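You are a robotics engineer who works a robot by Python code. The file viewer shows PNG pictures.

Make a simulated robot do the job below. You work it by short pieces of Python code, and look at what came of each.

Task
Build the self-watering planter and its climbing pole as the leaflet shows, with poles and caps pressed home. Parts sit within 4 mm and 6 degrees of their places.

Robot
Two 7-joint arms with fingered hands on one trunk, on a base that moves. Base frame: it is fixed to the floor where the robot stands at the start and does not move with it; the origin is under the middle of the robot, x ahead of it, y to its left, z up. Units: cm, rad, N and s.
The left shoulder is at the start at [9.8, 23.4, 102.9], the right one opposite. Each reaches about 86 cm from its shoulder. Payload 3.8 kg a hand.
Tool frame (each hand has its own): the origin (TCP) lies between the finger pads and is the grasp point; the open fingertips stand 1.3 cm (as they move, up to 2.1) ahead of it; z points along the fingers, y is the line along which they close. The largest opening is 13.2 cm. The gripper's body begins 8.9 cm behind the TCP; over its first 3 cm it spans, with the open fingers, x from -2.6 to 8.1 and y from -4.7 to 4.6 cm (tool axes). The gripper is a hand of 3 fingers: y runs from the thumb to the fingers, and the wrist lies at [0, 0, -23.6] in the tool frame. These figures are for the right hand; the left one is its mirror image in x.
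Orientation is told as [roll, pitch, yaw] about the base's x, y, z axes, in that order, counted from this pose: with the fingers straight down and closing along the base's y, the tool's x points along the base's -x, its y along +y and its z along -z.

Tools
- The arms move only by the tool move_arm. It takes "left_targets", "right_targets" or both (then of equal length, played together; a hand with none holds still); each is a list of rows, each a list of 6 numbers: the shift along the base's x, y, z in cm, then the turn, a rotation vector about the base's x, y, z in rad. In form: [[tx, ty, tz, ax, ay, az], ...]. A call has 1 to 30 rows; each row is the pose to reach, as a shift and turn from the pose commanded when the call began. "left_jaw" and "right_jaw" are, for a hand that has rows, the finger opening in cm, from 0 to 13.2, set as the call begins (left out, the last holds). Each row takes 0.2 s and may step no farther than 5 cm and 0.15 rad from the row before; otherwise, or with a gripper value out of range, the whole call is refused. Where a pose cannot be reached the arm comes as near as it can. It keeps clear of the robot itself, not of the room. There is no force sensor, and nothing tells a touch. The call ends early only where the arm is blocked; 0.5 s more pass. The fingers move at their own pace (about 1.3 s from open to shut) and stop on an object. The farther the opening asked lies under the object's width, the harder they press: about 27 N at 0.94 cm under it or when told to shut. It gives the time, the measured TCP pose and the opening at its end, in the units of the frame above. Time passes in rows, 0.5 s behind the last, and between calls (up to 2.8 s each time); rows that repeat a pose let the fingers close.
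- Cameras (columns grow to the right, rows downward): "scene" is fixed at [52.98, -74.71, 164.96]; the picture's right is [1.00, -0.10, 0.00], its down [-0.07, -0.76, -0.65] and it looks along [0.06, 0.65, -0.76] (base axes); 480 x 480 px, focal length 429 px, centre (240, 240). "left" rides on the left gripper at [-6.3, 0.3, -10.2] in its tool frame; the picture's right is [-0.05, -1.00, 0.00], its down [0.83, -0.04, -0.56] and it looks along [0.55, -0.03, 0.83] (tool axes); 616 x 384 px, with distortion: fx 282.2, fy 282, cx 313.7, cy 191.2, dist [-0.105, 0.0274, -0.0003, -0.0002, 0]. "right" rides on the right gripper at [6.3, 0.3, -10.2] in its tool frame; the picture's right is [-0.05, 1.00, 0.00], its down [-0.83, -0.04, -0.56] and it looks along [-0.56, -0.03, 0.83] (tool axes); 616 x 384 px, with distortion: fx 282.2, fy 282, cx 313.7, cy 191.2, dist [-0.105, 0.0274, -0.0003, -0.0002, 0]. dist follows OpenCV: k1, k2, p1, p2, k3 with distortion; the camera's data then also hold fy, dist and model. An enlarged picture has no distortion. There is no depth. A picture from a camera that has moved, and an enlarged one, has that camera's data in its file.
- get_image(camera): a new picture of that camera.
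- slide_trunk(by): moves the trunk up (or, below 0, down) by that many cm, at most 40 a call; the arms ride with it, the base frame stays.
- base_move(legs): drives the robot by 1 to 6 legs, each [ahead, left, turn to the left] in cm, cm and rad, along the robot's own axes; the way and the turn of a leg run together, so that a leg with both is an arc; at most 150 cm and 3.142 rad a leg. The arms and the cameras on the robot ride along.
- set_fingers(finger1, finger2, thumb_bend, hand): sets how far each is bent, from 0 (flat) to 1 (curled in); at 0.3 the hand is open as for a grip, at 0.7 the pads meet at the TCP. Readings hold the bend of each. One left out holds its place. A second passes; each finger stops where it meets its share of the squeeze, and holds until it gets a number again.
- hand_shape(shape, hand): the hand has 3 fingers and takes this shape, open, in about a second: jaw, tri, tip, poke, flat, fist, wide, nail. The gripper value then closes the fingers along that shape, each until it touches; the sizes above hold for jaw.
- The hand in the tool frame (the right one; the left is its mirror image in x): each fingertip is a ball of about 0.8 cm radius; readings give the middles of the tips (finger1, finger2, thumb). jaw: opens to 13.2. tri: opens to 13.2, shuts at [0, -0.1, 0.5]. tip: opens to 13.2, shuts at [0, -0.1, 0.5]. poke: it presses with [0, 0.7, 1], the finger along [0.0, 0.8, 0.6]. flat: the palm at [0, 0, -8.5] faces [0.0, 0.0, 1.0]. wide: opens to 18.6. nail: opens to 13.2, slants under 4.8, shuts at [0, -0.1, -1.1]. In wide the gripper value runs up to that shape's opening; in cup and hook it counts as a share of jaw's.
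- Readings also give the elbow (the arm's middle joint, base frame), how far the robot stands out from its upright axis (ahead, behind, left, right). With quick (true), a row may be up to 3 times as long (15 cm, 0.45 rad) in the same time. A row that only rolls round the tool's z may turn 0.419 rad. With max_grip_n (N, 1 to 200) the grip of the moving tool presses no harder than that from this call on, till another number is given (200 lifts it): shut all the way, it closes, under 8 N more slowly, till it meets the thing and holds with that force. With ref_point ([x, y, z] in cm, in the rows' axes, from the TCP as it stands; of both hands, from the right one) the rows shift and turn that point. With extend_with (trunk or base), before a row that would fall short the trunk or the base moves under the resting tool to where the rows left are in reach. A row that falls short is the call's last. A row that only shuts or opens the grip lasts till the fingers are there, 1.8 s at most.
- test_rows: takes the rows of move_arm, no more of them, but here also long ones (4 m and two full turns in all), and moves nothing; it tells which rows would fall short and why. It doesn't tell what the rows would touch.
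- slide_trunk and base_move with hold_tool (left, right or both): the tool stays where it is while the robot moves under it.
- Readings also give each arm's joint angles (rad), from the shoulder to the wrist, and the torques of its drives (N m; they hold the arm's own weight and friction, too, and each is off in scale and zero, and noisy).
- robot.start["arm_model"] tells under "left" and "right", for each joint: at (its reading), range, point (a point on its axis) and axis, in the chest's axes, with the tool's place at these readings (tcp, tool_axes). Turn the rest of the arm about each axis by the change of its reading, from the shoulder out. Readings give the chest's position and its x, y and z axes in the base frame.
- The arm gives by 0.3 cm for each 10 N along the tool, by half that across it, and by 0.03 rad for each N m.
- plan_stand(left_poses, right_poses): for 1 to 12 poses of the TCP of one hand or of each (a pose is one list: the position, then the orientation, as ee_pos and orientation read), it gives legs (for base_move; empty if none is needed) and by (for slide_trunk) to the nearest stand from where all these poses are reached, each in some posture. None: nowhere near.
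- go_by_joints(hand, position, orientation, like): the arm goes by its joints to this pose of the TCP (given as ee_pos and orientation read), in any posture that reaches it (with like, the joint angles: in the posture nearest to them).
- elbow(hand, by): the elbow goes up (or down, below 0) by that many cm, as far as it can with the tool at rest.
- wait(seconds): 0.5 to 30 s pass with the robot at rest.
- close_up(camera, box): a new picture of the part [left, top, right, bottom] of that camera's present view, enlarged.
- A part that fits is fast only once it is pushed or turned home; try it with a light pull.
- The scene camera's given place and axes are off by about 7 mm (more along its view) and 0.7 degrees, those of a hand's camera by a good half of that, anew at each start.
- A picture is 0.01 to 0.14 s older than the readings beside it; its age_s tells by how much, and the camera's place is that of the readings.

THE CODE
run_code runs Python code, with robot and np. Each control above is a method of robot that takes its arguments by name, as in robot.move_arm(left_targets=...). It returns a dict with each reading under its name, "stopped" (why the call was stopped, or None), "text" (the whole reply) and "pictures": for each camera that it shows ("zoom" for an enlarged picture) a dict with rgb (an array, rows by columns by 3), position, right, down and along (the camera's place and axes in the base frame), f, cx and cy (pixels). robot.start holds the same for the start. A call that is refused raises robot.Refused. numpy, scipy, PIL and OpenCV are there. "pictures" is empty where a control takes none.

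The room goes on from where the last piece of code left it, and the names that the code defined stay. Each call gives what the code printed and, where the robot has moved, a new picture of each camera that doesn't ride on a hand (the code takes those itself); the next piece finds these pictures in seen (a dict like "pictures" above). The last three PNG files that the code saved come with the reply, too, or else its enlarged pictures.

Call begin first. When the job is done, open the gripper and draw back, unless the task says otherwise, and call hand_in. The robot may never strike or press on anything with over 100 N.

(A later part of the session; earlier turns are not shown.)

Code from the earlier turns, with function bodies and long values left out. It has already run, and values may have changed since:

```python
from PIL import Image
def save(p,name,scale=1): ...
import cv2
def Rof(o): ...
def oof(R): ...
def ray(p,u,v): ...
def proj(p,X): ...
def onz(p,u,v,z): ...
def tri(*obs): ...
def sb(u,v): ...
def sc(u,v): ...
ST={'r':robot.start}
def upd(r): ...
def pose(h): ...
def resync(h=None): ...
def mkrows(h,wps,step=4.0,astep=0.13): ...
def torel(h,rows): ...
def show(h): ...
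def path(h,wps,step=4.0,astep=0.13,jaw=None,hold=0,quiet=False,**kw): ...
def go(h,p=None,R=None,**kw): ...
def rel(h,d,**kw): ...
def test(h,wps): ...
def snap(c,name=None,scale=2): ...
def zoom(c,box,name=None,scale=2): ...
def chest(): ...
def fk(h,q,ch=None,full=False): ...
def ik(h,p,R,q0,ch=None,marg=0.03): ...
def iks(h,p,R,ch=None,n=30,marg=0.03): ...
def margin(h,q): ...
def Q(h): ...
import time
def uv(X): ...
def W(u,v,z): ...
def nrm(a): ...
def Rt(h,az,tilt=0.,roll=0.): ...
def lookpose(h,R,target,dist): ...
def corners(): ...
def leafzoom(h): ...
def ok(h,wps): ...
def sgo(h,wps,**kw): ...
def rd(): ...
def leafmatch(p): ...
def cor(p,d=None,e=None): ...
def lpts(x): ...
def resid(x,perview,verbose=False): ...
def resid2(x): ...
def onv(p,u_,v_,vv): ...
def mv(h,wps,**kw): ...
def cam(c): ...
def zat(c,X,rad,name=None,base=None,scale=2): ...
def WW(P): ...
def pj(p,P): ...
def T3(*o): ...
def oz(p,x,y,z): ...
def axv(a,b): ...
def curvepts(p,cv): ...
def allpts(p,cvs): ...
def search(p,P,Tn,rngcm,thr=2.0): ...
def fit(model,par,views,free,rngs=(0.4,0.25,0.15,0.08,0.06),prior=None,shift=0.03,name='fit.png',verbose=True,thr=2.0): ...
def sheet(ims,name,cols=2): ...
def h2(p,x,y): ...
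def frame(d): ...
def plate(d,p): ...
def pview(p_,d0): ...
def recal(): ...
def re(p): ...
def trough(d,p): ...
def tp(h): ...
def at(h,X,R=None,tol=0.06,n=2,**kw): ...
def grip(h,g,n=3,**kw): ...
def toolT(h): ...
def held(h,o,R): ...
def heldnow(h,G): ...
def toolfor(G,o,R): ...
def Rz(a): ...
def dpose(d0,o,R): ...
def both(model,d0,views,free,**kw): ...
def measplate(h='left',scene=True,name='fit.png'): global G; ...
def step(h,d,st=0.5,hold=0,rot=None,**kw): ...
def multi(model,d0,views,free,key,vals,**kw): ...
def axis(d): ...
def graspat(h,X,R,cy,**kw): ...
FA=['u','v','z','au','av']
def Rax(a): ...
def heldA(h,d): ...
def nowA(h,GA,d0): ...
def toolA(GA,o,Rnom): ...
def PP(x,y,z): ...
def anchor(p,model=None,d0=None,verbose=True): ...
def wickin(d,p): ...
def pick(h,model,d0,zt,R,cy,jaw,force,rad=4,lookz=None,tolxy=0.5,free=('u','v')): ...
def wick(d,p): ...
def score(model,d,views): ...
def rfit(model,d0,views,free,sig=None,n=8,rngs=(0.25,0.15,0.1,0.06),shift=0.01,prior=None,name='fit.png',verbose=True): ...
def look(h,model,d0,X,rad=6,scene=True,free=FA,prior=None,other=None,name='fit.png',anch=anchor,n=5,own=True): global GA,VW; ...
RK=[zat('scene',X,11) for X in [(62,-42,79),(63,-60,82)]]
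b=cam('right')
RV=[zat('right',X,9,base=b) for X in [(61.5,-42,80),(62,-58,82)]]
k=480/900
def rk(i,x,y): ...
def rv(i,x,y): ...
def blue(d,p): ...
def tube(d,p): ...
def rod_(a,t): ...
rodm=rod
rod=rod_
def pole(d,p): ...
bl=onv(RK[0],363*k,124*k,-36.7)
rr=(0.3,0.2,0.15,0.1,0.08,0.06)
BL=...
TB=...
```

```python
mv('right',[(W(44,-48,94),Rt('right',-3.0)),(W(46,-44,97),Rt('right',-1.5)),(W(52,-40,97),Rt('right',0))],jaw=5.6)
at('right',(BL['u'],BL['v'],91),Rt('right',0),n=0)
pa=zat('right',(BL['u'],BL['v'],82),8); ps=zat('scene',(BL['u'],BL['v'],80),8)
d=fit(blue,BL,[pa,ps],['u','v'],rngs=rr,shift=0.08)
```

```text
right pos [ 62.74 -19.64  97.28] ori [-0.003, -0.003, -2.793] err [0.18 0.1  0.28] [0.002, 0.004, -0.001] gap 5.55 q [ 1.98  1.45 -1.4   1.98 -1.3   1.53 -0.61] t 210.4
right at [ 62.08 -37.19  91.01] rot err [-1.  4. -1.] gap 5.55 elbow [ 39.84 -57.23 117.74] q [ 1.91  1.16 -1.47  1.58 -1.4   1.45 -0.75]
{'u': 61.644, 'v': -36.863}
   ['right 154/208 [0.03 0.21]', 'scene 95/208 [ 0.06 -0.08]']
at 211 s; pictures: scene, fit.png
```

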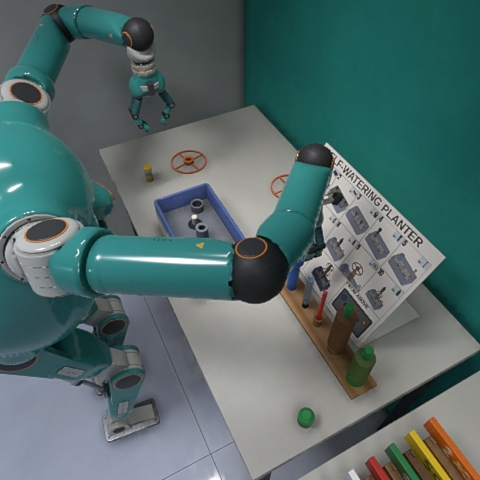

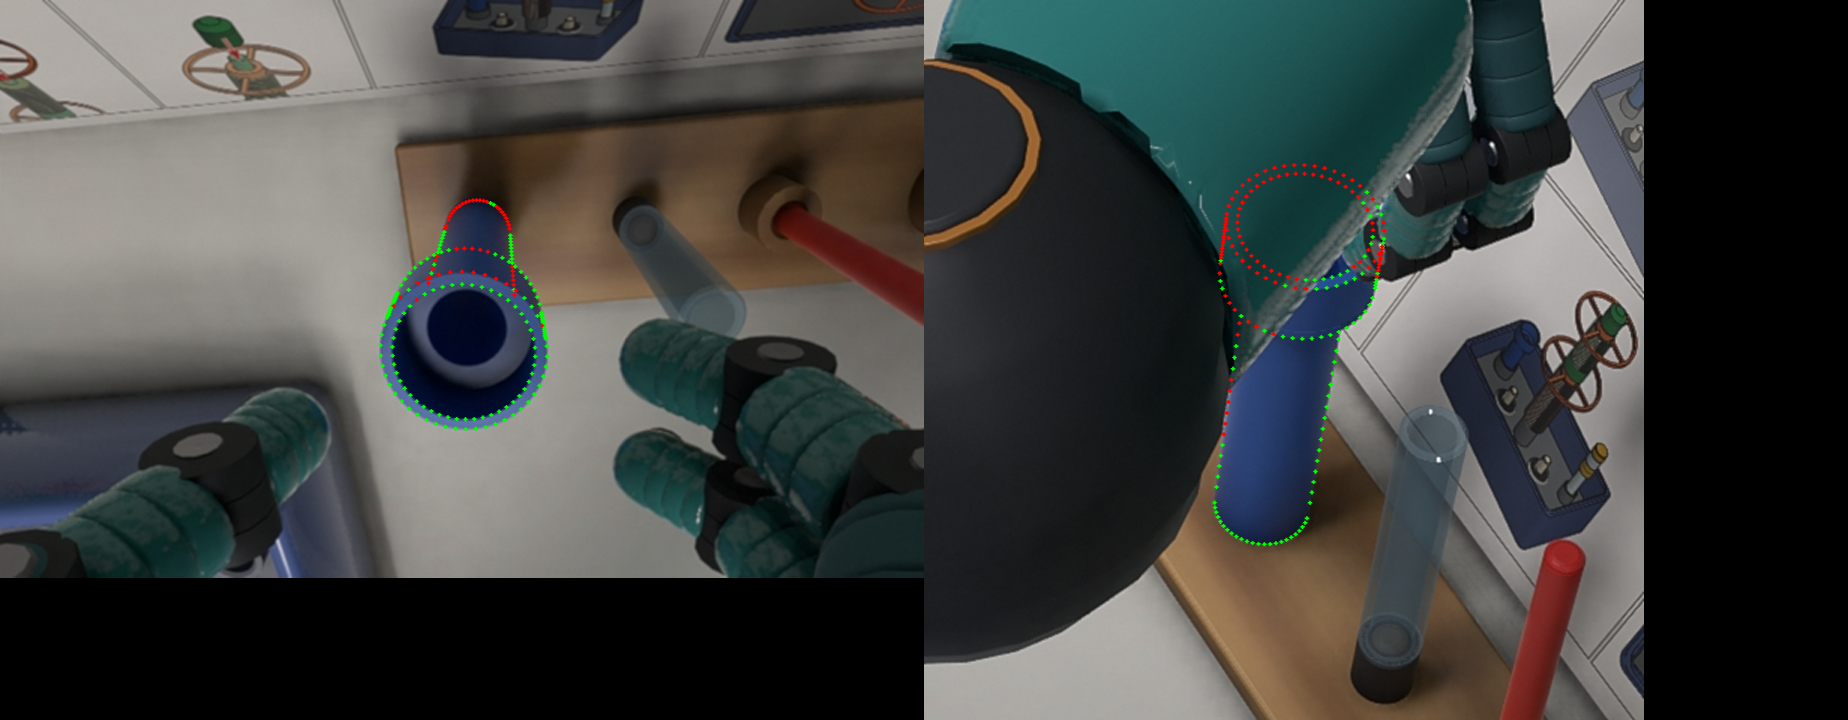

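```python
def relobj(h,model,d0,X,rad,n=4,name='fit.png',free=('u','v','z')):
    pa=zat(h,X,rad); d=rfit(model,d0,[pa],list(free),n=n,shift=0,name=name,sig=dict(u=.12,v=.12,z=.12)); return d
def center(h,model,d0,hz,cy,above,rad=5,lookdz=-1.,cx=0.,name='fit.png'):
    """move so that the part's axis point at height hz lies 'above' cm under the TCP (offset cy along tool y)"""
    d=relobj(h,model,d0,(d0['u'],d0['v'],d0['z']+hz+lookdz),rad,name=name)
    p,R=toolT(h); tgt=np.array([d['u'],d['v'],d['z']+hz+above])-cy*R[:,1]-cx*R[:,0]; e=tgt-p; print('need',e); return d,e
d,e=center('right',blue,BL,12.65,0.08,2.2,rad=7,lookdz=-3); step('right',e,st=1)
d,e=center('right',blue,BL,12.65,0.08,0,rad=7,lookdz=-3)
```

```text
scores [172, 84, 84, 54]
{'u': 61.474, 'v': -36.886, 'z': 72.951}
   ['right 180/208 [ 0. -0.]']
need [-0.61  0.39 -3.21]
right tcp [ 61.06 -36.63  87.58] lag [-0.09 -0.22 -0.21] rot [ 0. -1.  3.] gap 5.55 tau [14.16, 3.98, 6.54, -1.37, -0.06, 0.05, 0.02]
scores [182, 182, 77, 58]
{'u': 61.616, 'v': -36.951, 'z': 72.892}
   ['right 187/208 [-0.  0.]']
need [ 0.55 -0.24 -2.04]
at 213 s; pictures: scene, fit.png
```

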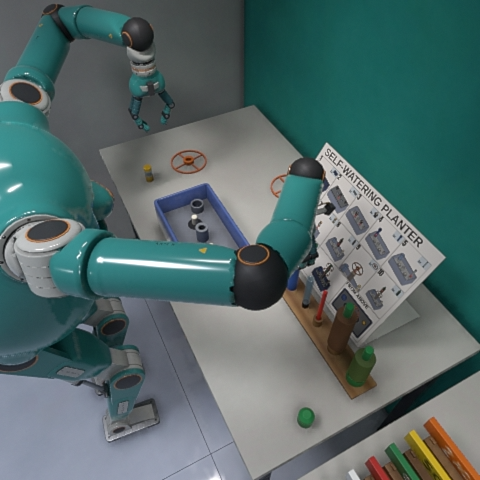

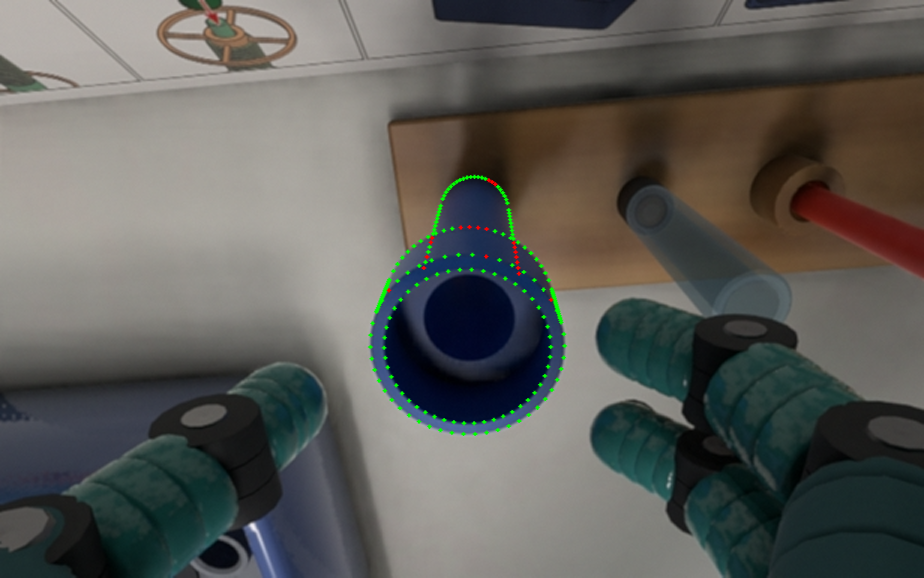

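```python
_path=path
def path(h,wps,quiet=False,**kw):
    r=_path(h,wps,quiet=True,**kw); r2=upd(robot.wait(seconds=0.7))
    if not quiet: show(h)
    r2=dict(r2); r2['stopped']=r['stopped']; return r2
rd(); print(tp('right'))
d,e=center('right',blue,d,12.65,0.08,0,rad=7,lookdz=-3,name=None)
step('right',(e[0],e[1],0)); step('right',(0,0,e[2]),st=0.7)
d,e=center('right',blue,d,12.65,0.08,0,rad=7,lookdz=-3)
```

```text
[ 61.06 -36.63  87.58]
scores [179, 179, 179, 179]
{'u': 61.605, 'v': -36.95, 'z': 72.898}
   ['right 184/208 [-0.  0.]']
need [ 0.54 -0.24 -2.03]
right tcp [ 61.71 -36.79  87.56] lag [ 0.01 -0.14 -0.23] rot [ 0. -1.  3.] gap 5.55 tau [14.67, 4.37, 6.42, -1.04, 0.0, 0.05, 0.03]
right tcp [ 61.65 -36.76  85.65] lag [-0.04 -0.11 -0.11] rot [ 0. -1.  3.] gap 5.55 tau [14.63, 5.15, 6.45, -1.26, -0.06, 0.09, 0.02]
scores [183, 183, 183, 183]
{'u': 61.626, 'v': -36.914, 'z': 72.89}
   ['right 189/208 [0. 0.]']
need [-0.03 -0.07 -0.11]
at 216 s; pictures: scene, fit.png
```

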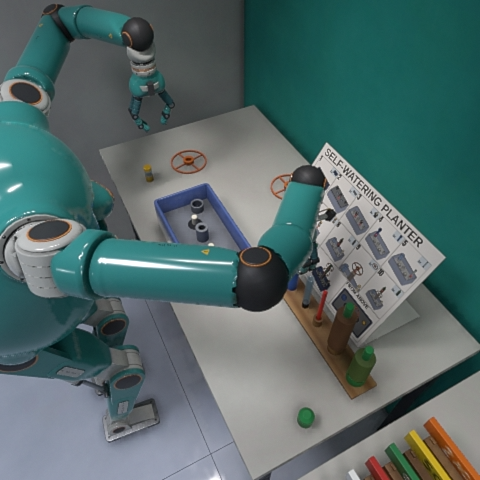

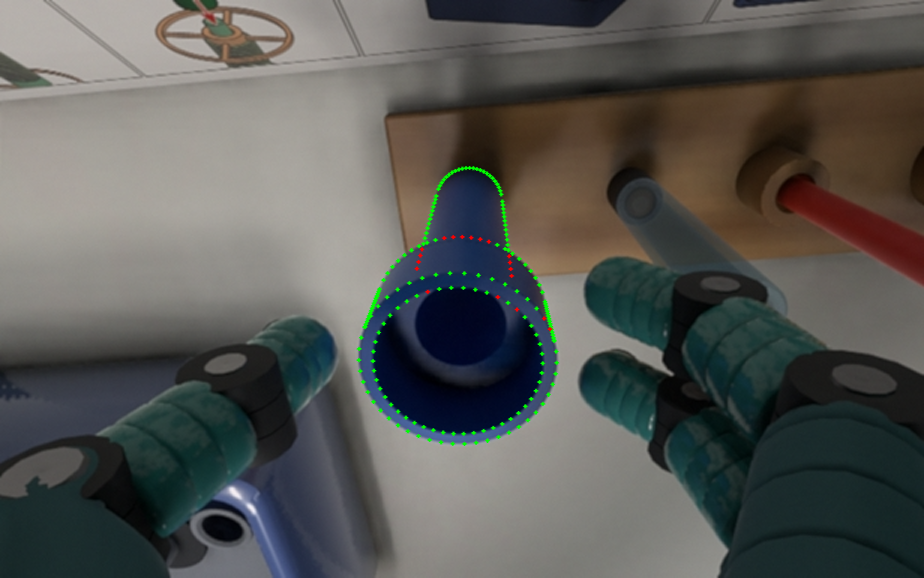

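```python
step('right',(0,-0.05,-0.1))
grip('right',0,n=6,max_grip_n=4); grip('right',0,n=3,max_grip_n=18)
step('right',(0,0,1),st=0.4); step('right',(0,0,3),st=1)
pa=zat('right',tp('right')+[0,0,-4],8); ps=zat('scene',(61.7,-36.8,82),8)
d=rfit(blue,dict(d,z=d['z']+4,au=0,av=0),[pa],FA,n=4,shift=0); GA=heldA('right',d); print(GA); save(ps,'a.png')
```

```text
right tcp [ 61.61 -36.76  85.54] lag [-0.08 -0.06 -0.12] rot [ 0. -1.  3.] gap 5.55 tau [14.57, 4.52, 6.85, -0.79, 0.06, 0.04, -0.02]
gap 3.47 tips [[1.15, 2.62, 0.43], [-1.17, 2.61, 0.44], [0.02, -2.59, 0.36]] tcp [ 61.62 -36.75  85.55] 
gap 3.47 tips [[1.19, 2.44, 0.52], [-1.18, 2.47, 0.44], [0.03, -2.54, 0.41]] tcp [ 61.62 -36.77  85.53] 
right tcp [ 61.63 -36.76  86.43] lag [-0.06 -0.07 -0.23] rot [ 0. -1.  3.] gap 3.47 tau [14.97, 4.07, 6.93, -0.91, 0.0, 0.11, -0.03]
right tcp [ 61.6  -36.78  89.5 ] lag [-0.09 -0.09 -0.16] rot [ 0. -1.  3.] gap 3.47 tau [14.76, 4.31, 6.48, -1.07, -0.04, 0.05, 0.06]
scores [75, 72, 72, 66]
{'u': 61.463, 'v': -37.031, 'z': 76.921, 'au': 0.014, 'av': 0.003}
   ['right 74/208 [0. 0.]']
(array([-0.15,  0.25, 12.58]), array([ 0.01, -0.  , -1.  ]))
at 223 s; pictures: scene, fit.png, a.png
```

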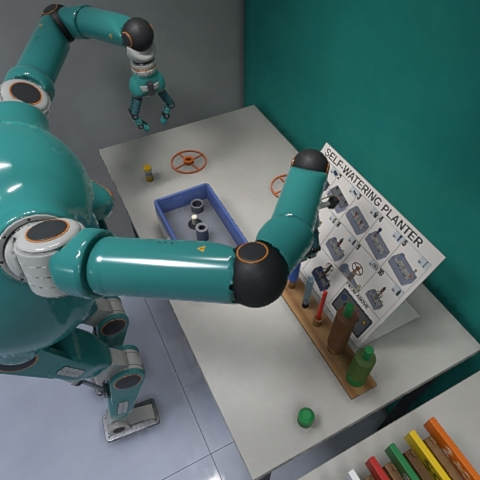

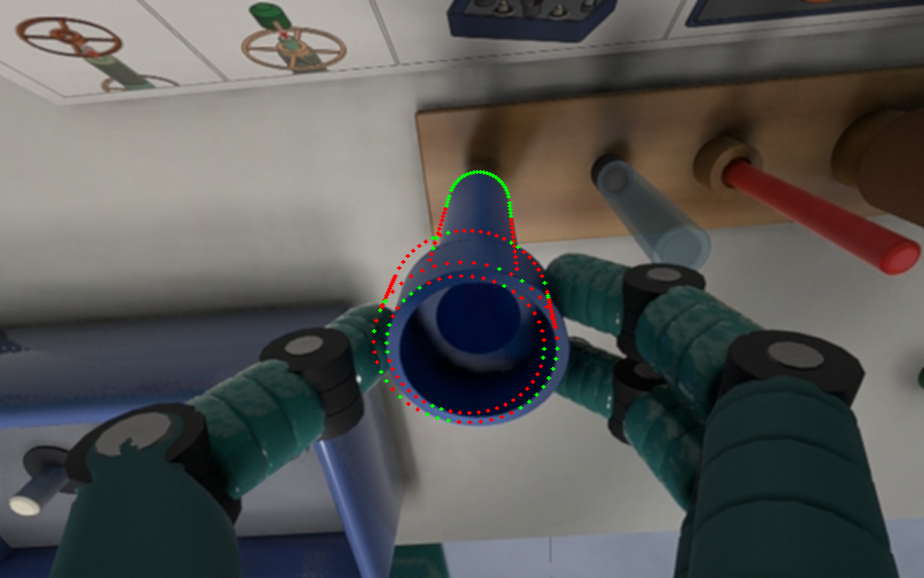

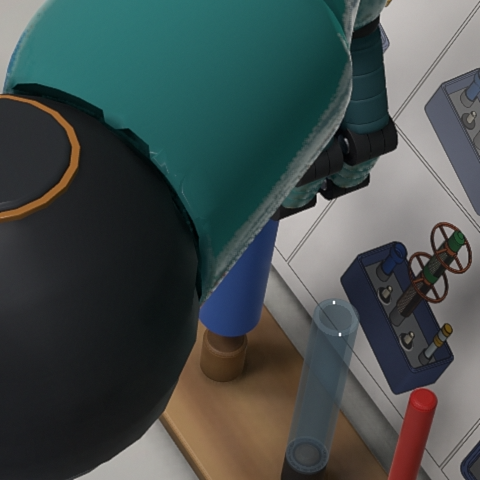

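```python
def tens(p,sig):
    key=('T',round(sig,1))
    if key not in p:
        if 'T0' not in p:
            im=cv2.GaussianBlur(np.sqrt(p['rgb'].astype(np.float32)+4),(0,0),0.9)
            gx=cv2.Sobel(im,cv2.CV_32F,1,0)/8; gy=cv2.Sobel(im,cv2.CV_32F,0,1)/8
            a,b,c=(gx*gx).sum(2),(gx*gy).sum(2),(gy*gy).sum(2); m=a+c; k=1/(m+0.04)
            p['T0']=np.stack([a*k,b*k,c*k],-1)
        p[key]=cv2.GaussianBlur(p['T0'],(0,0),max(sig,0.5))
    return p[key]
def gscore(model,d,views,sigcm):
    s_=0
    for p in views:
        P,Tn=allpts(p,model(d,p)); xx=pj(p,np.vstack([P,P+0.01*Tn])); x=xx[:len(P)]; t=xx[len(P):]-x; t/=np.linalg.norm(t,axis=1)[:,None]+1e-12
        if 'sc' not in p: p['sc']=p['f']/np.median((WW(P)-p['position'])@p['along'])
        T=tens(p,sigcm*p['sc']); i=x[:,1].astype(int); j=x[:,0].astype(int); g=(i>=0)&(j>=0)&(i<T.shape[0])&(j<T.shape[1]); v_=T[i[g],j[g]]; t=t[g]
        nn=v_[:,0]*t[:,1]**2-2*v_[:,1]*t[:,0]*t[:,1]+v_[:,2]*t[:,0]**2; s_+=(2*nn-(v_[:,0]+v_[:,2])).sum()
    return s_
def cem(model,d0,views,free,sig,seed=0,N=120):
    rg=np.random.default_rng(seed); mu=np.array([d0[k] for k in free]); C=np.diag([sig[k]**2 for k in free])
    for it,sc in enumerate([.12,.1,.08,.06,.04,.03]):
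        X=rg.multivariate_normal(mu,C,N*(2 if it==0 else 1)); X[0]=mu
        S=np.array([gscore(model,dict(d0,**dict(zip(free,x))),views,sc) for x in X]); el=X[np.argsort(-S)[:12]]
        best=el[0]; mu=(el.mean(0)+best)/2; C=np.cov(el.T).reshape(len(free),-1)*1.3+0.1*C
    return dict(d0,**dict(zip(free,best)))
def rfit(model,d0,views,free,sig=None,n=2,shift=0.01,prior=None,name='fit.png',verbose=True):
    s0=dict(u=.22,v=.22,z=.2,au=.02,av=.02,yaw=.03); s0.update(sig or {}); res=[]
    for i in range(n+1):
        dd=cem(model,d0,views,[k for k in free if not(prior and k in prior)],s0,i) if i else d0
        dd=fit(model,dd,views,free,rngs=(0.15,0.1,0.06),shift=shift,prior=prior,name=None,verbose=False)
        res.append((score(model,dd,views),dd))
    res.sort(key=lambda a:-a[0])
    if verbose: print('scores',[int(a[0]) for a in res])
    return fit(model,res[0][1],views,free,rngs=(0.08,0.06,0.05),shift=shift,prior=prior,name=name,verbose=verbose)
def relobj(h,model,d0,X,rad,n=2,name='fit.png',free=('u','v','z')):
    return rfit(model,d0,[zat(h,X,rad)],list(free),n=n,shift=0,name=name)
t0=time.time()
d=rfit(blue,d,[pa],FA,n=2,shift=0); GA=heldA('right',d); print(GA,time.time()-t0)
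```

```text
scores [171, 171, 72]
{'u': 61.46, 'v': -37.016, 'z': 76.92, 'au': 0.002, 'av': -0.02}
   ['right 174/208 [-0. -0.]']
(array([-0.15,  0.23, 12.58]), array([ 0.  ,  0.02, -1.  ])) 6.459552049636841
at 223 s; pictures: fit.png
```

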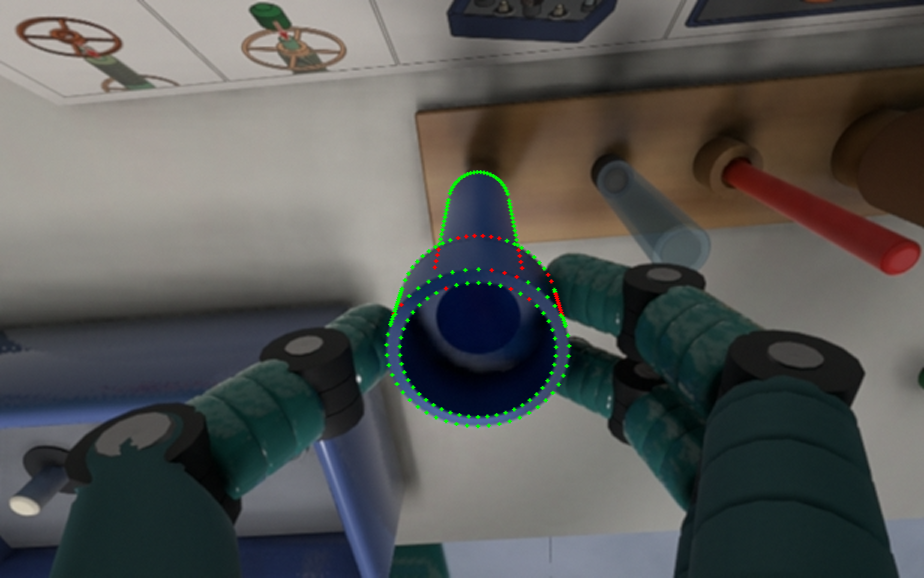

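```python
at('left',(42,20,98),Rt('left',np.pi/2),n=0,jaw=13.2)
CB=PP(3,10.8,2.5); CS=PP(3,-10.8,2.5); SK=PP(0,0,4.5); print(CB,CS,SK)
step('right',(0,0,8.5),st=2.5)
X,R=toolA(GA,CB+[0,0,6.2],Rt('right',0)); at('right',X,R,n=0,step=3)
X,R=toolA(GA,CB+[0,0,1.2],Rt('right',0)); at('right',X,R,n=0,step=1.5)
def look(h,model,d0,X,rad=6,scene=True,free=FA,prior=None,other=None,name='fit.png',anch=anchor,n=1,own=True):
    global GA,VW
    vs=[zat(h,X,rad)] if own else []
    if scene: vs.append(zat('scene',X,rad))
    if other: vs.append(zat(other,X,rad))
    va=[anch(p_) for p_ in vs]; VW=va
    e=uv(vs[0]['position']-va[0]['position']) if own else np.zeros(3)
    d=nowA(h,GA,d0); d.update(u=d['u']-e[0],v=d['v']-e[1],z=d['z']-e[2])
    d=rfit(model,d,va,free,n=n,prior=prior,name=name,sig=dict(u=.12,v=.12,z=.12,au=.01,av=.01))
    GA=heldA(h,dict(d,u=d['u']+e[0],v=d['v']+e[1],z=d['z']+e[2]))
    return d
d=look('right',blue,BL,CB+[0,-2,5],rad=8,scene=False); print(axis(d)[0]-CB)
```

```text
left at [41.96 19.81 97.7 ] rot err [ 1.  4. -1.] gap 13.1 elbow [ 20.11  39.92 121.04] q [ 1.33  1.89 -0.73  2.27 -1.21  1.54  0.82]
[48.6  -3.49 78.97] [ 49.28 -25.08  78.92] [ 45.94 -14.39  80.95]
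right tcp [ 61.72 -36.68  98.09] lag [ 0.02  0.02 -0.07] rot [ 0. -1.  3.] gap 3.47 tau [13.98, 3.02, 6.41, -1.15, 0.0, 0.07, 0.09]
right at [48.63 -3.23 97.53] rot err [ 6. -3. -0.] gap 3.47 elbow [ 44.43 -32.73 122.06] q [ 2.24  0.42 -1.4   1.5  -1.28  1.52 -0.03]
right at [48.64 -3.03 92.73] rot err [-4.  1. -0.] gap 3.44 elbow [ 45.19 -31.87 119.91] q [ 2.21  0.39 -1.47  1.51 -1.31  1.45 -0.01]
anchor right [-0.09  0.01 -0.01] inl 166 / 372
scores [170, 93]
{'u': 48.751, 'v': -3.458, 'z': 80.182, 'au': -0.001, 'av': 0.009}
   ['right 174/208 [0. 0.]']
[0.15 0.03 1.21]
at 233 s; pictures: scene, fit.png
```

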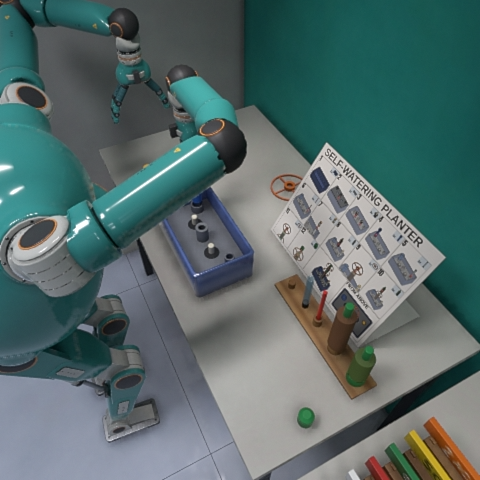

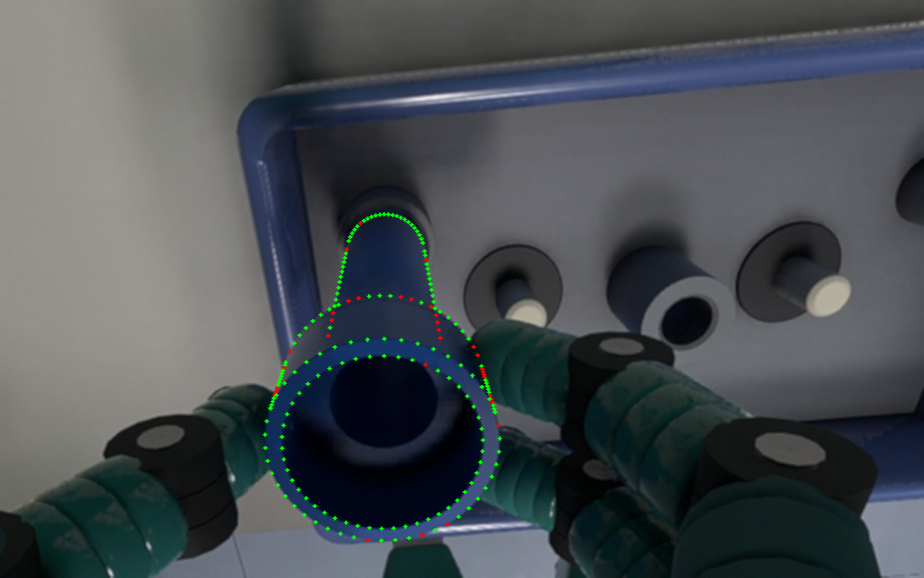

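```python
e=axis(d)[0]-CB
step('right',(-e[0],-e[1],-e[2]+0.35)); d=look('right',blue,BL,CB+[0,-2,4],rad=8,scene=True); e=axis(d)[0]-CB; print(e)
```

```text
right tcp [48.47 -3.05 91.92] lag [-0.09  0.    0.03] rot [-4.  1. -0.] gap 3.44 tau [15.11, 5.27, 7.02, -1.79, 0.03, 0.09, -0.04]
anchor right [-0.1  -0.05 -0.01] inl 155 / 322
anchor scene [-0.02  0.02  0.01] inl 220 / 297
scores [196, 196]
{'u': 48.583, 'v': -3.355, 'z': 79.397, 'au': 0.002, 'av': 0.008}
   ['right 180/208 [ 0. -0.]', 'scene 29/208 [-0. -0.]']
[-0.02  0.14  0.42]
at 234 s; pictures: scene, fit.png
```

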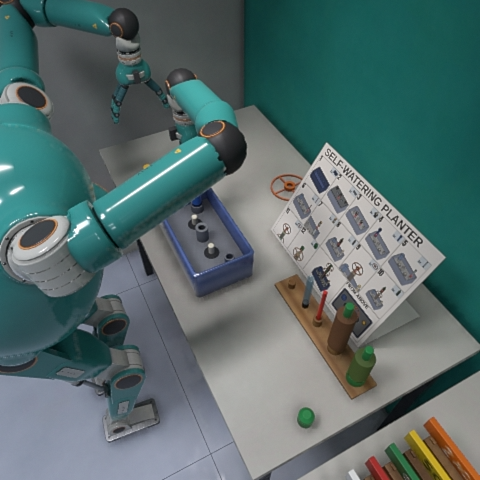

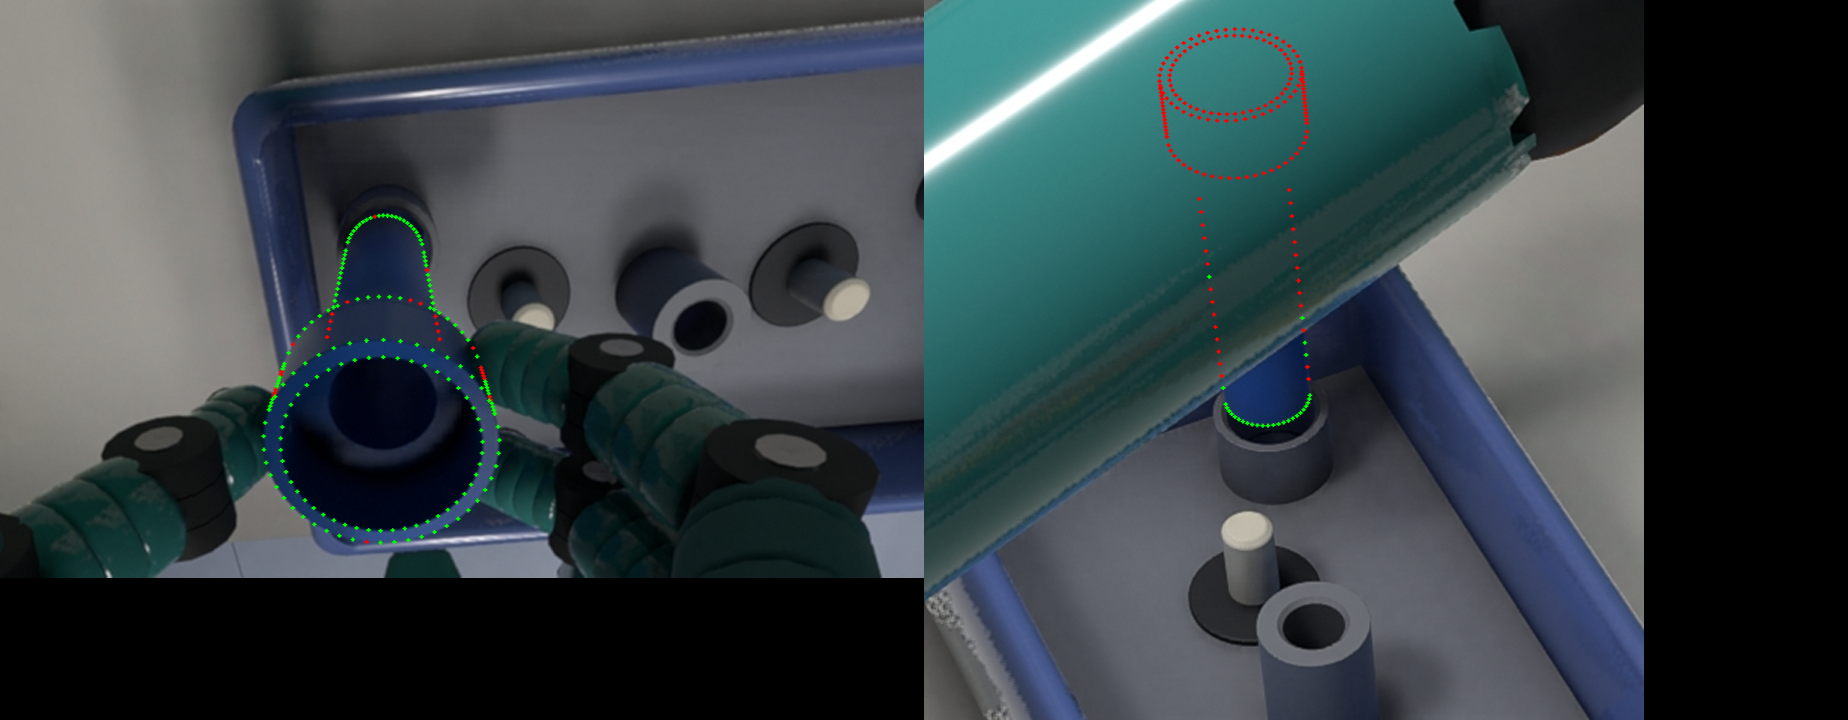

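```python
step('right',(0.02,-0.15,-0.1)); step('right',(0,0,-1.4),st=0.2)
def bluetop(d,p): return blue(d,p)[1:]
d=look('right',bluetop,BL,CB+[0,-2,4],rad=8,scene=True); e=axis(d)[0]-CB; print(e,GA)
```

```text
right tcp [48.63 -3.19 91.85] lag [0.04 0.01 0.06] rot [-4.  1. -0.] gap 3.44 tau [15.26, 4.74, 6.65, -1.49, -0.05, 0.14, -0.04]
right tcp [48.49 -3.02 90.58] lag [-0.09  0.18  0.19] rot [-4.  1. -0.] gap 3.44 tau [15.22, 5.11, 6.62, -2.0, 0.04, 0.12, -0.07]
anchor right [-0.03 -0.08 -0.07] inl 166 / 343
anchor scene [-0.02  0.02  0.01] inl 224 / 307
scores [160, 159]
{'u': 48.622, 'v': -3.398, 'z': 77.97, 'au': 0.001, 'av': 0.011}
   ['right 159/184 [0. 0.]', 'scene 7/184 [-0.  0.]']
[ 0.02  0.09 -1.  ] (array([ 0.07,  0.16, 12.68]), array([ 0.  ,  0.01, -1.  ]))
at 238 s; pictures: scene, fit.png
```

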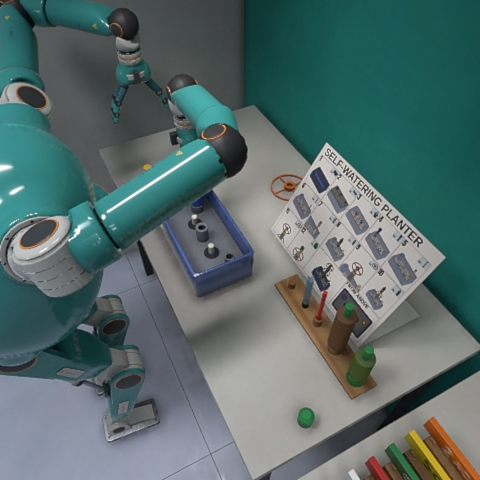

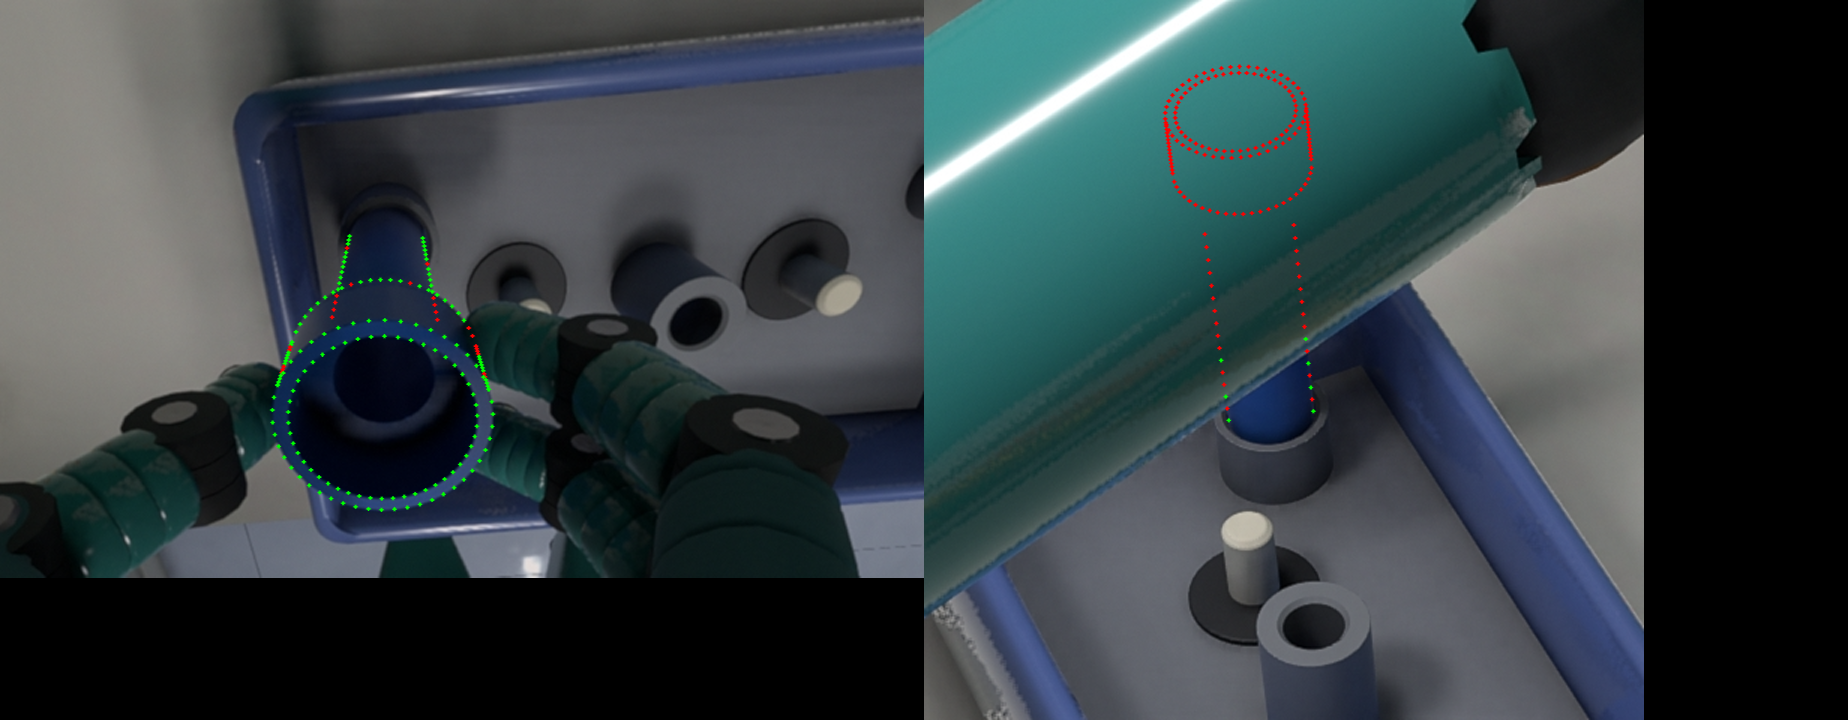

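```python
def tau(h): return np.array(ST['r'][h+'_joint torques'])
def force(h,t0):
    p,R,P,A=fk(h,Q(h),full=True); J=np.cross(A,p-P); w_=1/np.array([.35,.35,.3,.3,.08,.08,.06])
    F=np.linalg.lstsq(J*w_[:,None],-(tau(h)-t0)*w_,rcond=None)[0]; return uv(F)
t0_=tau('right')
step('right',(0,-0.15,-2.4),st=0.4); print('F',force('right',t0_))
step('right',(0,0,-2.2),st=0.4); print('F',force('right',t0_))
for i in range(5):
    step('right',(0,0,-0.3),st=0.3); F=force('right',t0_); print('F',F)
    if F[2]>5: break
d=look('right',lambda d,p:blue(d,p)[2:],BL,CB+[0,-2,4],rad=8,scene=False); print(axis(d)[0],GA)
```

```text
right tcp [48.5  -3.23 88.13] lag [-0.08  0.12  0.14] rot [-3.  1. -0.] gap 3.44 tau [15.65, 4.87, 6.36, -1.38, 0.04, 0.14, 0.06]
F [ 0.  0. -0.]
right tcp [48.73 -3.29 85.93] lag [0.14 0.06 0.14] rot [-3.  1. -0.] gap 3.44 tau [15.03, 5.12, 6.57, -1.42, -0.06, 0.22, 0.02]
F [-0.  0.  0.]
right tcp [48.61 -3.21 85.7 ] lag [0.02 0.14 0.21] rot [-3.  1. -0.] gap 3.44 tau [15.47, 4.53, 6.68, -1.16, -0.09, 0.17, 0.01]
F [0. 0. 0.]
right tcp [48.59 -3.19 85.65] lag [0.01 0.16 0.46] rot [-3.  0. -2.] gap 3.44 tau [13.18, 3.8, 4.53, -1.05, -0.15, 0.0, 0.03]
F [-0.   -0.    0.07]
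right tcp [48.56 -3.2  85.52] lag [-0.03  0.14  0.63] rot [-1.  0. -0.] gap 3.42 tau [11.57, 3.32, 3.48, -0.95, -0.14, -0.07, 0.04]
F [-0.   -0.01  0.11]
right tcp [48.48 -3.27 85.5 ] lag [-0.11  0.08  0.91] rot [ 1. -2. -2.] gap 3.47 tau [9.56, 2.6, 1.21, -0.83, -0.13, -0.32, 0.03]
F [-0.01 -0.01  0.17]
right tcp [48.63 -3.2  85.36] lag [0.05 0.15 1.07] rot [ 1. -2. -2.] gap 3.52 tau [8.32, 1.9, -0.02, -0.63, -0.34, -0.2, 0.01]
F [-0.01 -0.01  0.21]
anchor right [-0.05 -0.09 -0.05] inl 194 / 382
scores [121, 54]
{'u': 48.655, 'v': -3.536, 'z': 73.086, 'au': 0.002, 'av': -0.001}
   ['right 125/152 [ 0. -0.]']
[48.66 -3.54 73.09] (array([-0.09,  0.19, 12.33]), array([ 0.01,  0.02, -1.  ]))
at 248 s; pictures: scene, fit.png
```

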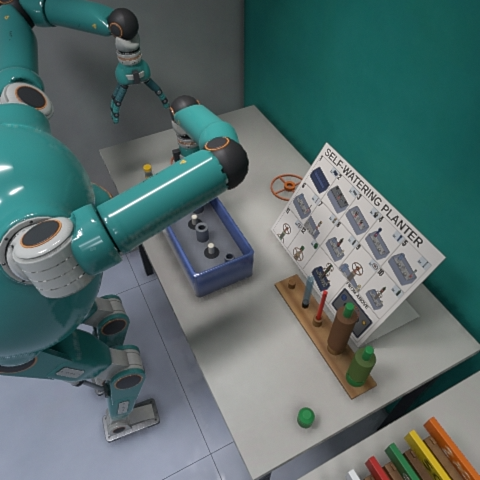

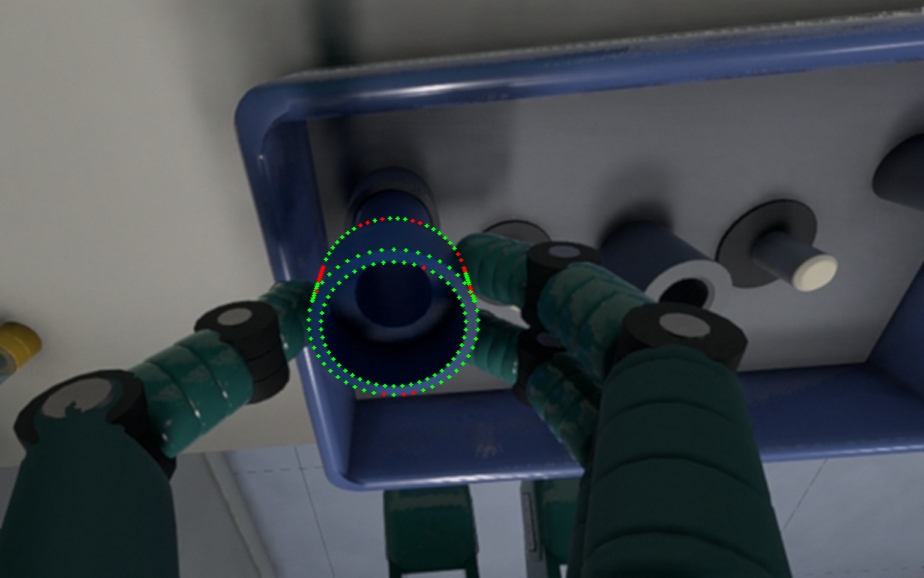

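```python
def force(h,t0):
    p,R,P,A=fk(h,Q(h),full=True); J=np.cross(A,p-P)/100; w_=1/np.array([.35,.35,.3,.3,.08,.08,.06])
    F=np.linalg.lstsq(J*w_[:,None],-(tau(h)-t0)*w_,rcond=None)[0]; return np.round(uv(F),1)
step('right',(0,0,0.7)); print(force('right',t0_))
grip('right',5.8,n=4)
step('right',(0,0,6),st=1.5)
pa=anchor(zat('right',CB+[0,-2,4],8)); BLF=rfit(lambda d,p:blue(d,p)[2:],d,[pa],FA,n=1,name='a.png')
at('right',(55,-25,96),Rt('right',0),n=0,jaw=3.2)
at('right',(TB['u'],TB['v'],91),Rt('right',0),n=0)
p=cam('right'); save(p,'b.png',2)
```

```text
right tcp [48.59 -3.16 85.49] lag [0.01 0.18 0.5 ] rot [-2.  0. -2.] gap 3.51 tau [12.44, 3.29, 4.2, -0.82, -0.14, -0.19, 0.05]
[-0.3 -1.2  8.7]
gap 5.75 tips [[1.18, 3.66, 0.51], [-1.23, 3.71, 0.53], [0.02, -3.68, 0.43]] tcp [48.59 -3.19 85.2 ] 
right tcp [48.83 -3.19 91.26] lag [0.24 0.16 0.27] rot [-3.  2. -1.] gap 5.76 tau [15.16, 4.02, 6.58, -1.89, -0.01, 0.11, 0.01]
anchor right [-0.02 -0.13  0.02] inl 167 / 347
scores [128, 128]
{'u': 48.663, 'v': -3.507, 'z': 73.111, 'au': -0.001, 'av': -0.002}
   ['right 132/152 [-0.  0.]']
right at [ 54.86 -24.84  95.72] rot err [-2. -2. -4.] gap 3.12 elbow [ 42.01 -51.83 121.2 ] q [ 2.13  1.02 -1.48  1.81 -1.3   1.48 -0.34]
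right at [ 61.69 -43.37  91.2 ] rot err [-1.  1. 10.] gap 3.12 elbow [ 37.03 -59.85 118.26] q [ 1.87  1.28 -1.47  1.57 -1.39  1.44 -0.89]
at 258 s; pictures: scene, a.png, b.png
```

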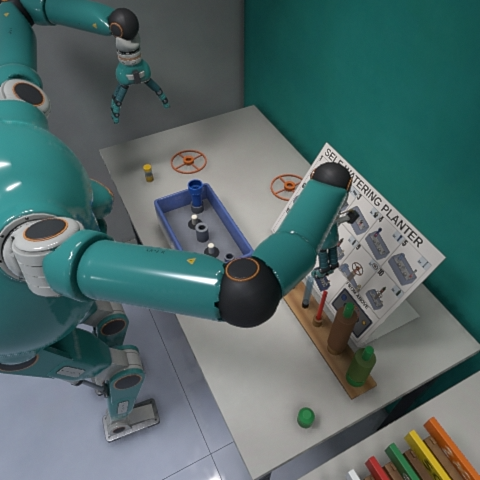

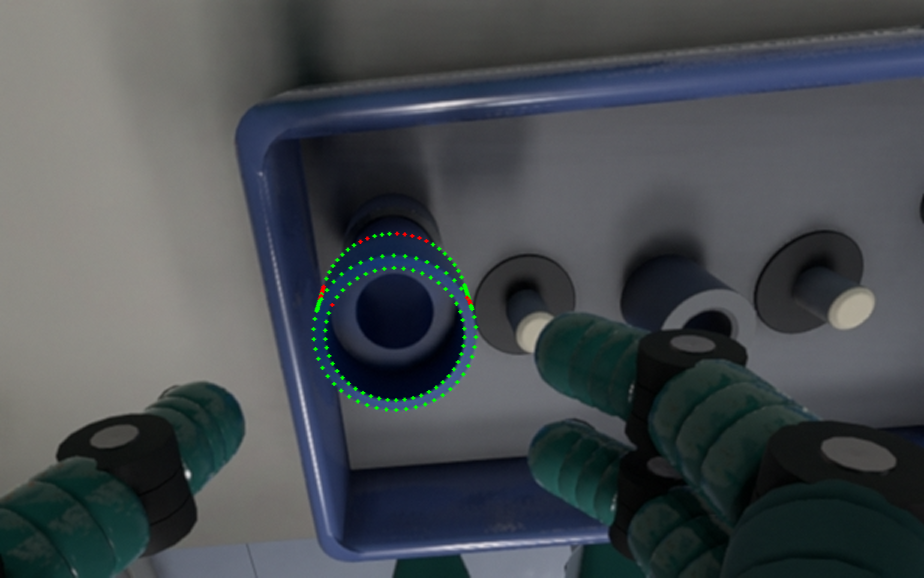

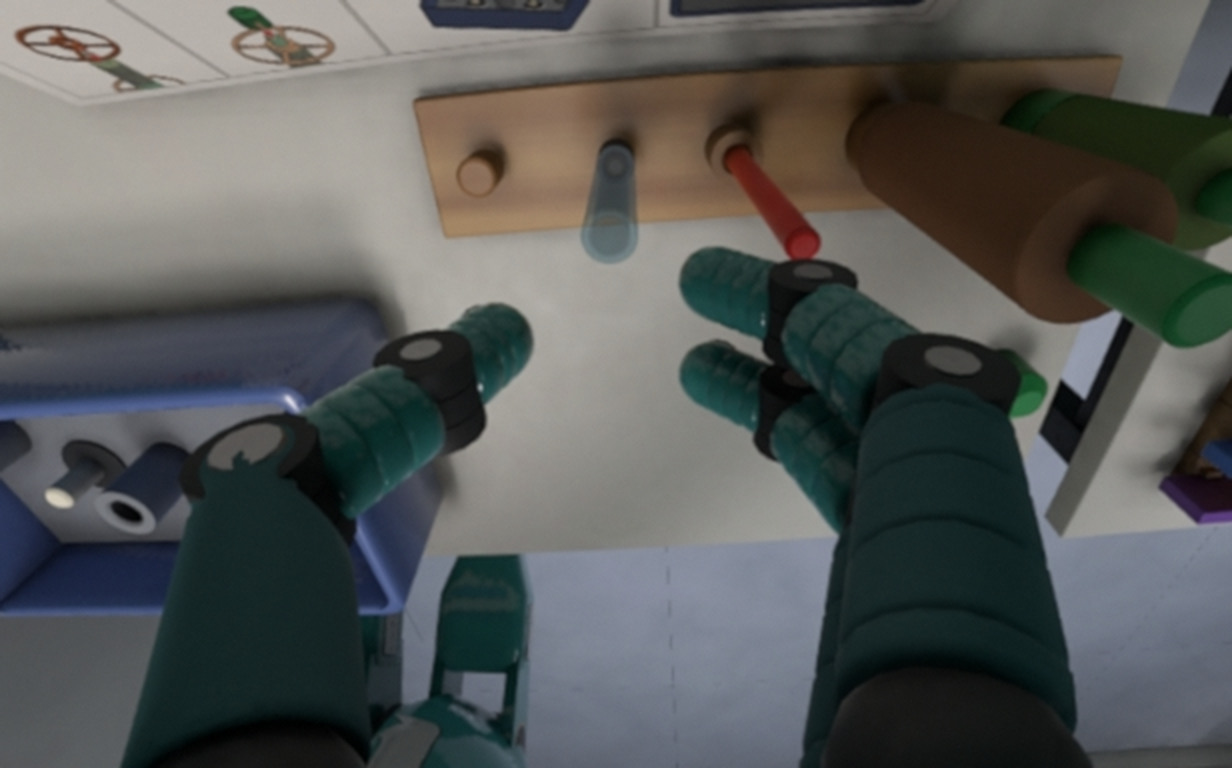

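```python
at('right',(TB['u'],TB['v']+1,93),Rt('right',np.pi/2),n=0)
at('right',(TB['u'],TB['v'],87),Rt('right',np.pi/2),n=0,step=2)
def tubet(d,p):
    o,a=axis(d); return tube(d,p)[:5]+[('c',o+a*(d['h2']-0.03),a,d['r0'],'full')]
d,e=center('right',tubet,TB,11.2,0.25,0,rad=6,lookdz=-3)
```

```text
right at [ 62.13 -42.49  92.97] rot err [-2.  1. -7.] gap 3.12 elbow [ 37.49 -59.51 117.52] q [ 1.83  1.25 -1.36  1.55 -1.42  1.52 -2.43]
right at [ 61.93 -43.42  86.99] rot err [-2.  2.  3.] gap 3.12 elbow [ 37.41 -59.84 115.3 ] q [ 1.75  1.24 -1.42  1.56 -1.46  1.4  -2.44]
scores [161, 161, 82]
{'u': 61.749, 'v': -43.376, 'z': 72.857}
   ['right 176/192 [0. 0.]']
need [-0.43  0.04 -2.93]
at 263 s; pictures: scene, fit.png
```

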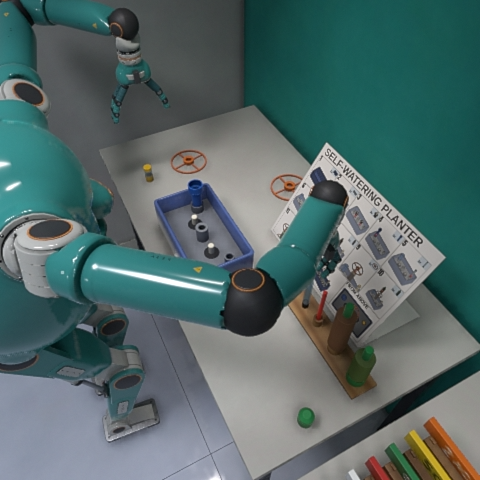

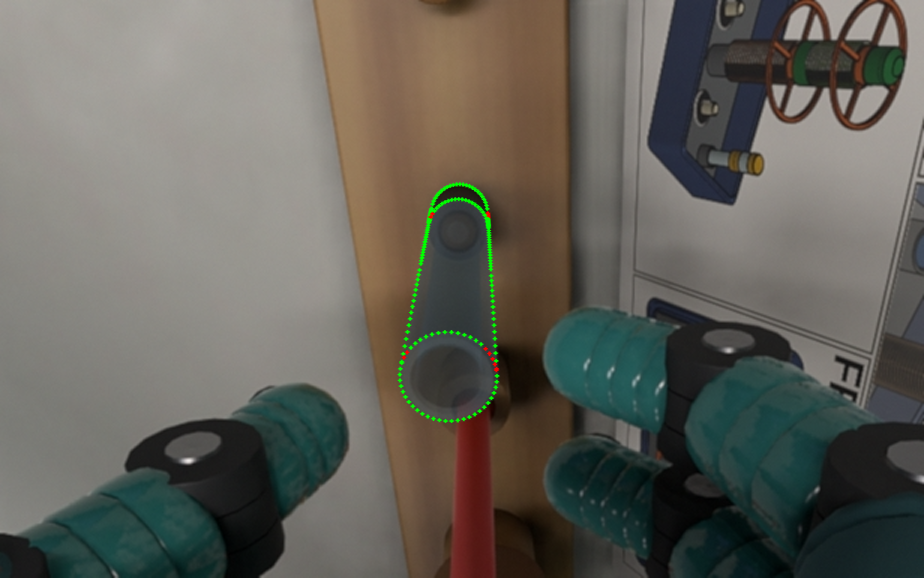

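```python
def tipsdraw(h,name):
    p,R=toolT(h); z=zat(h,p+0.5*R[:,2],3.2); im=cv2.resize(z['rgb'],None,fx=2,fy=2,interpolation=cv2.INTER_CUBIC)
    for t_ in ST['r'][h+'_fingertips']:
        X=p+R@np.array(t_); x=pj(z,X)[0]*2; r=0.8*z['f']*2/((W(*X)-z['position'])@z['along'])
        cv2.circle(im,(int(x[0]),int(x[1])),int(r),(255,255,0),1,cv2.LINE_AA)
    Image.fromarray(im).save(name)
tipsdraw('right','a.png')
step('right',(e[0],e[1],-0.5)); step('right',(0,0,e[2]+0.5),st=0.7)
d,e=center('right',tubet,d,11.2,0.25,0,rad=6,lookdz=-3)
```

```text
right tcp [ 61.37 -43.19  86.52] lag [-0.17  0.09  0.02] rot [-2.  1.  3.] gap 3.12 tau [14.01, 4.53, 6.34, -1.11, 0.03, 0.0, -0.01]
right tcp [ 61.45 -43.34  84.  ] lag [-0.09 -0.05 -0.07] rot [-2.  2.  3.] gap 3.12 tau [14.03, 5.57, 6.9, -0.87, 0.01, -0.01, 0.04]
scores [145, 145, 145]
{'u': 61.811, 'v': -43.311, 'z': 72.871}
   ['right 151/192 [0. 0.]']
need [0.12 0.02 0.07]
at 267 s; pictures: scene, a.png, fit.png
```

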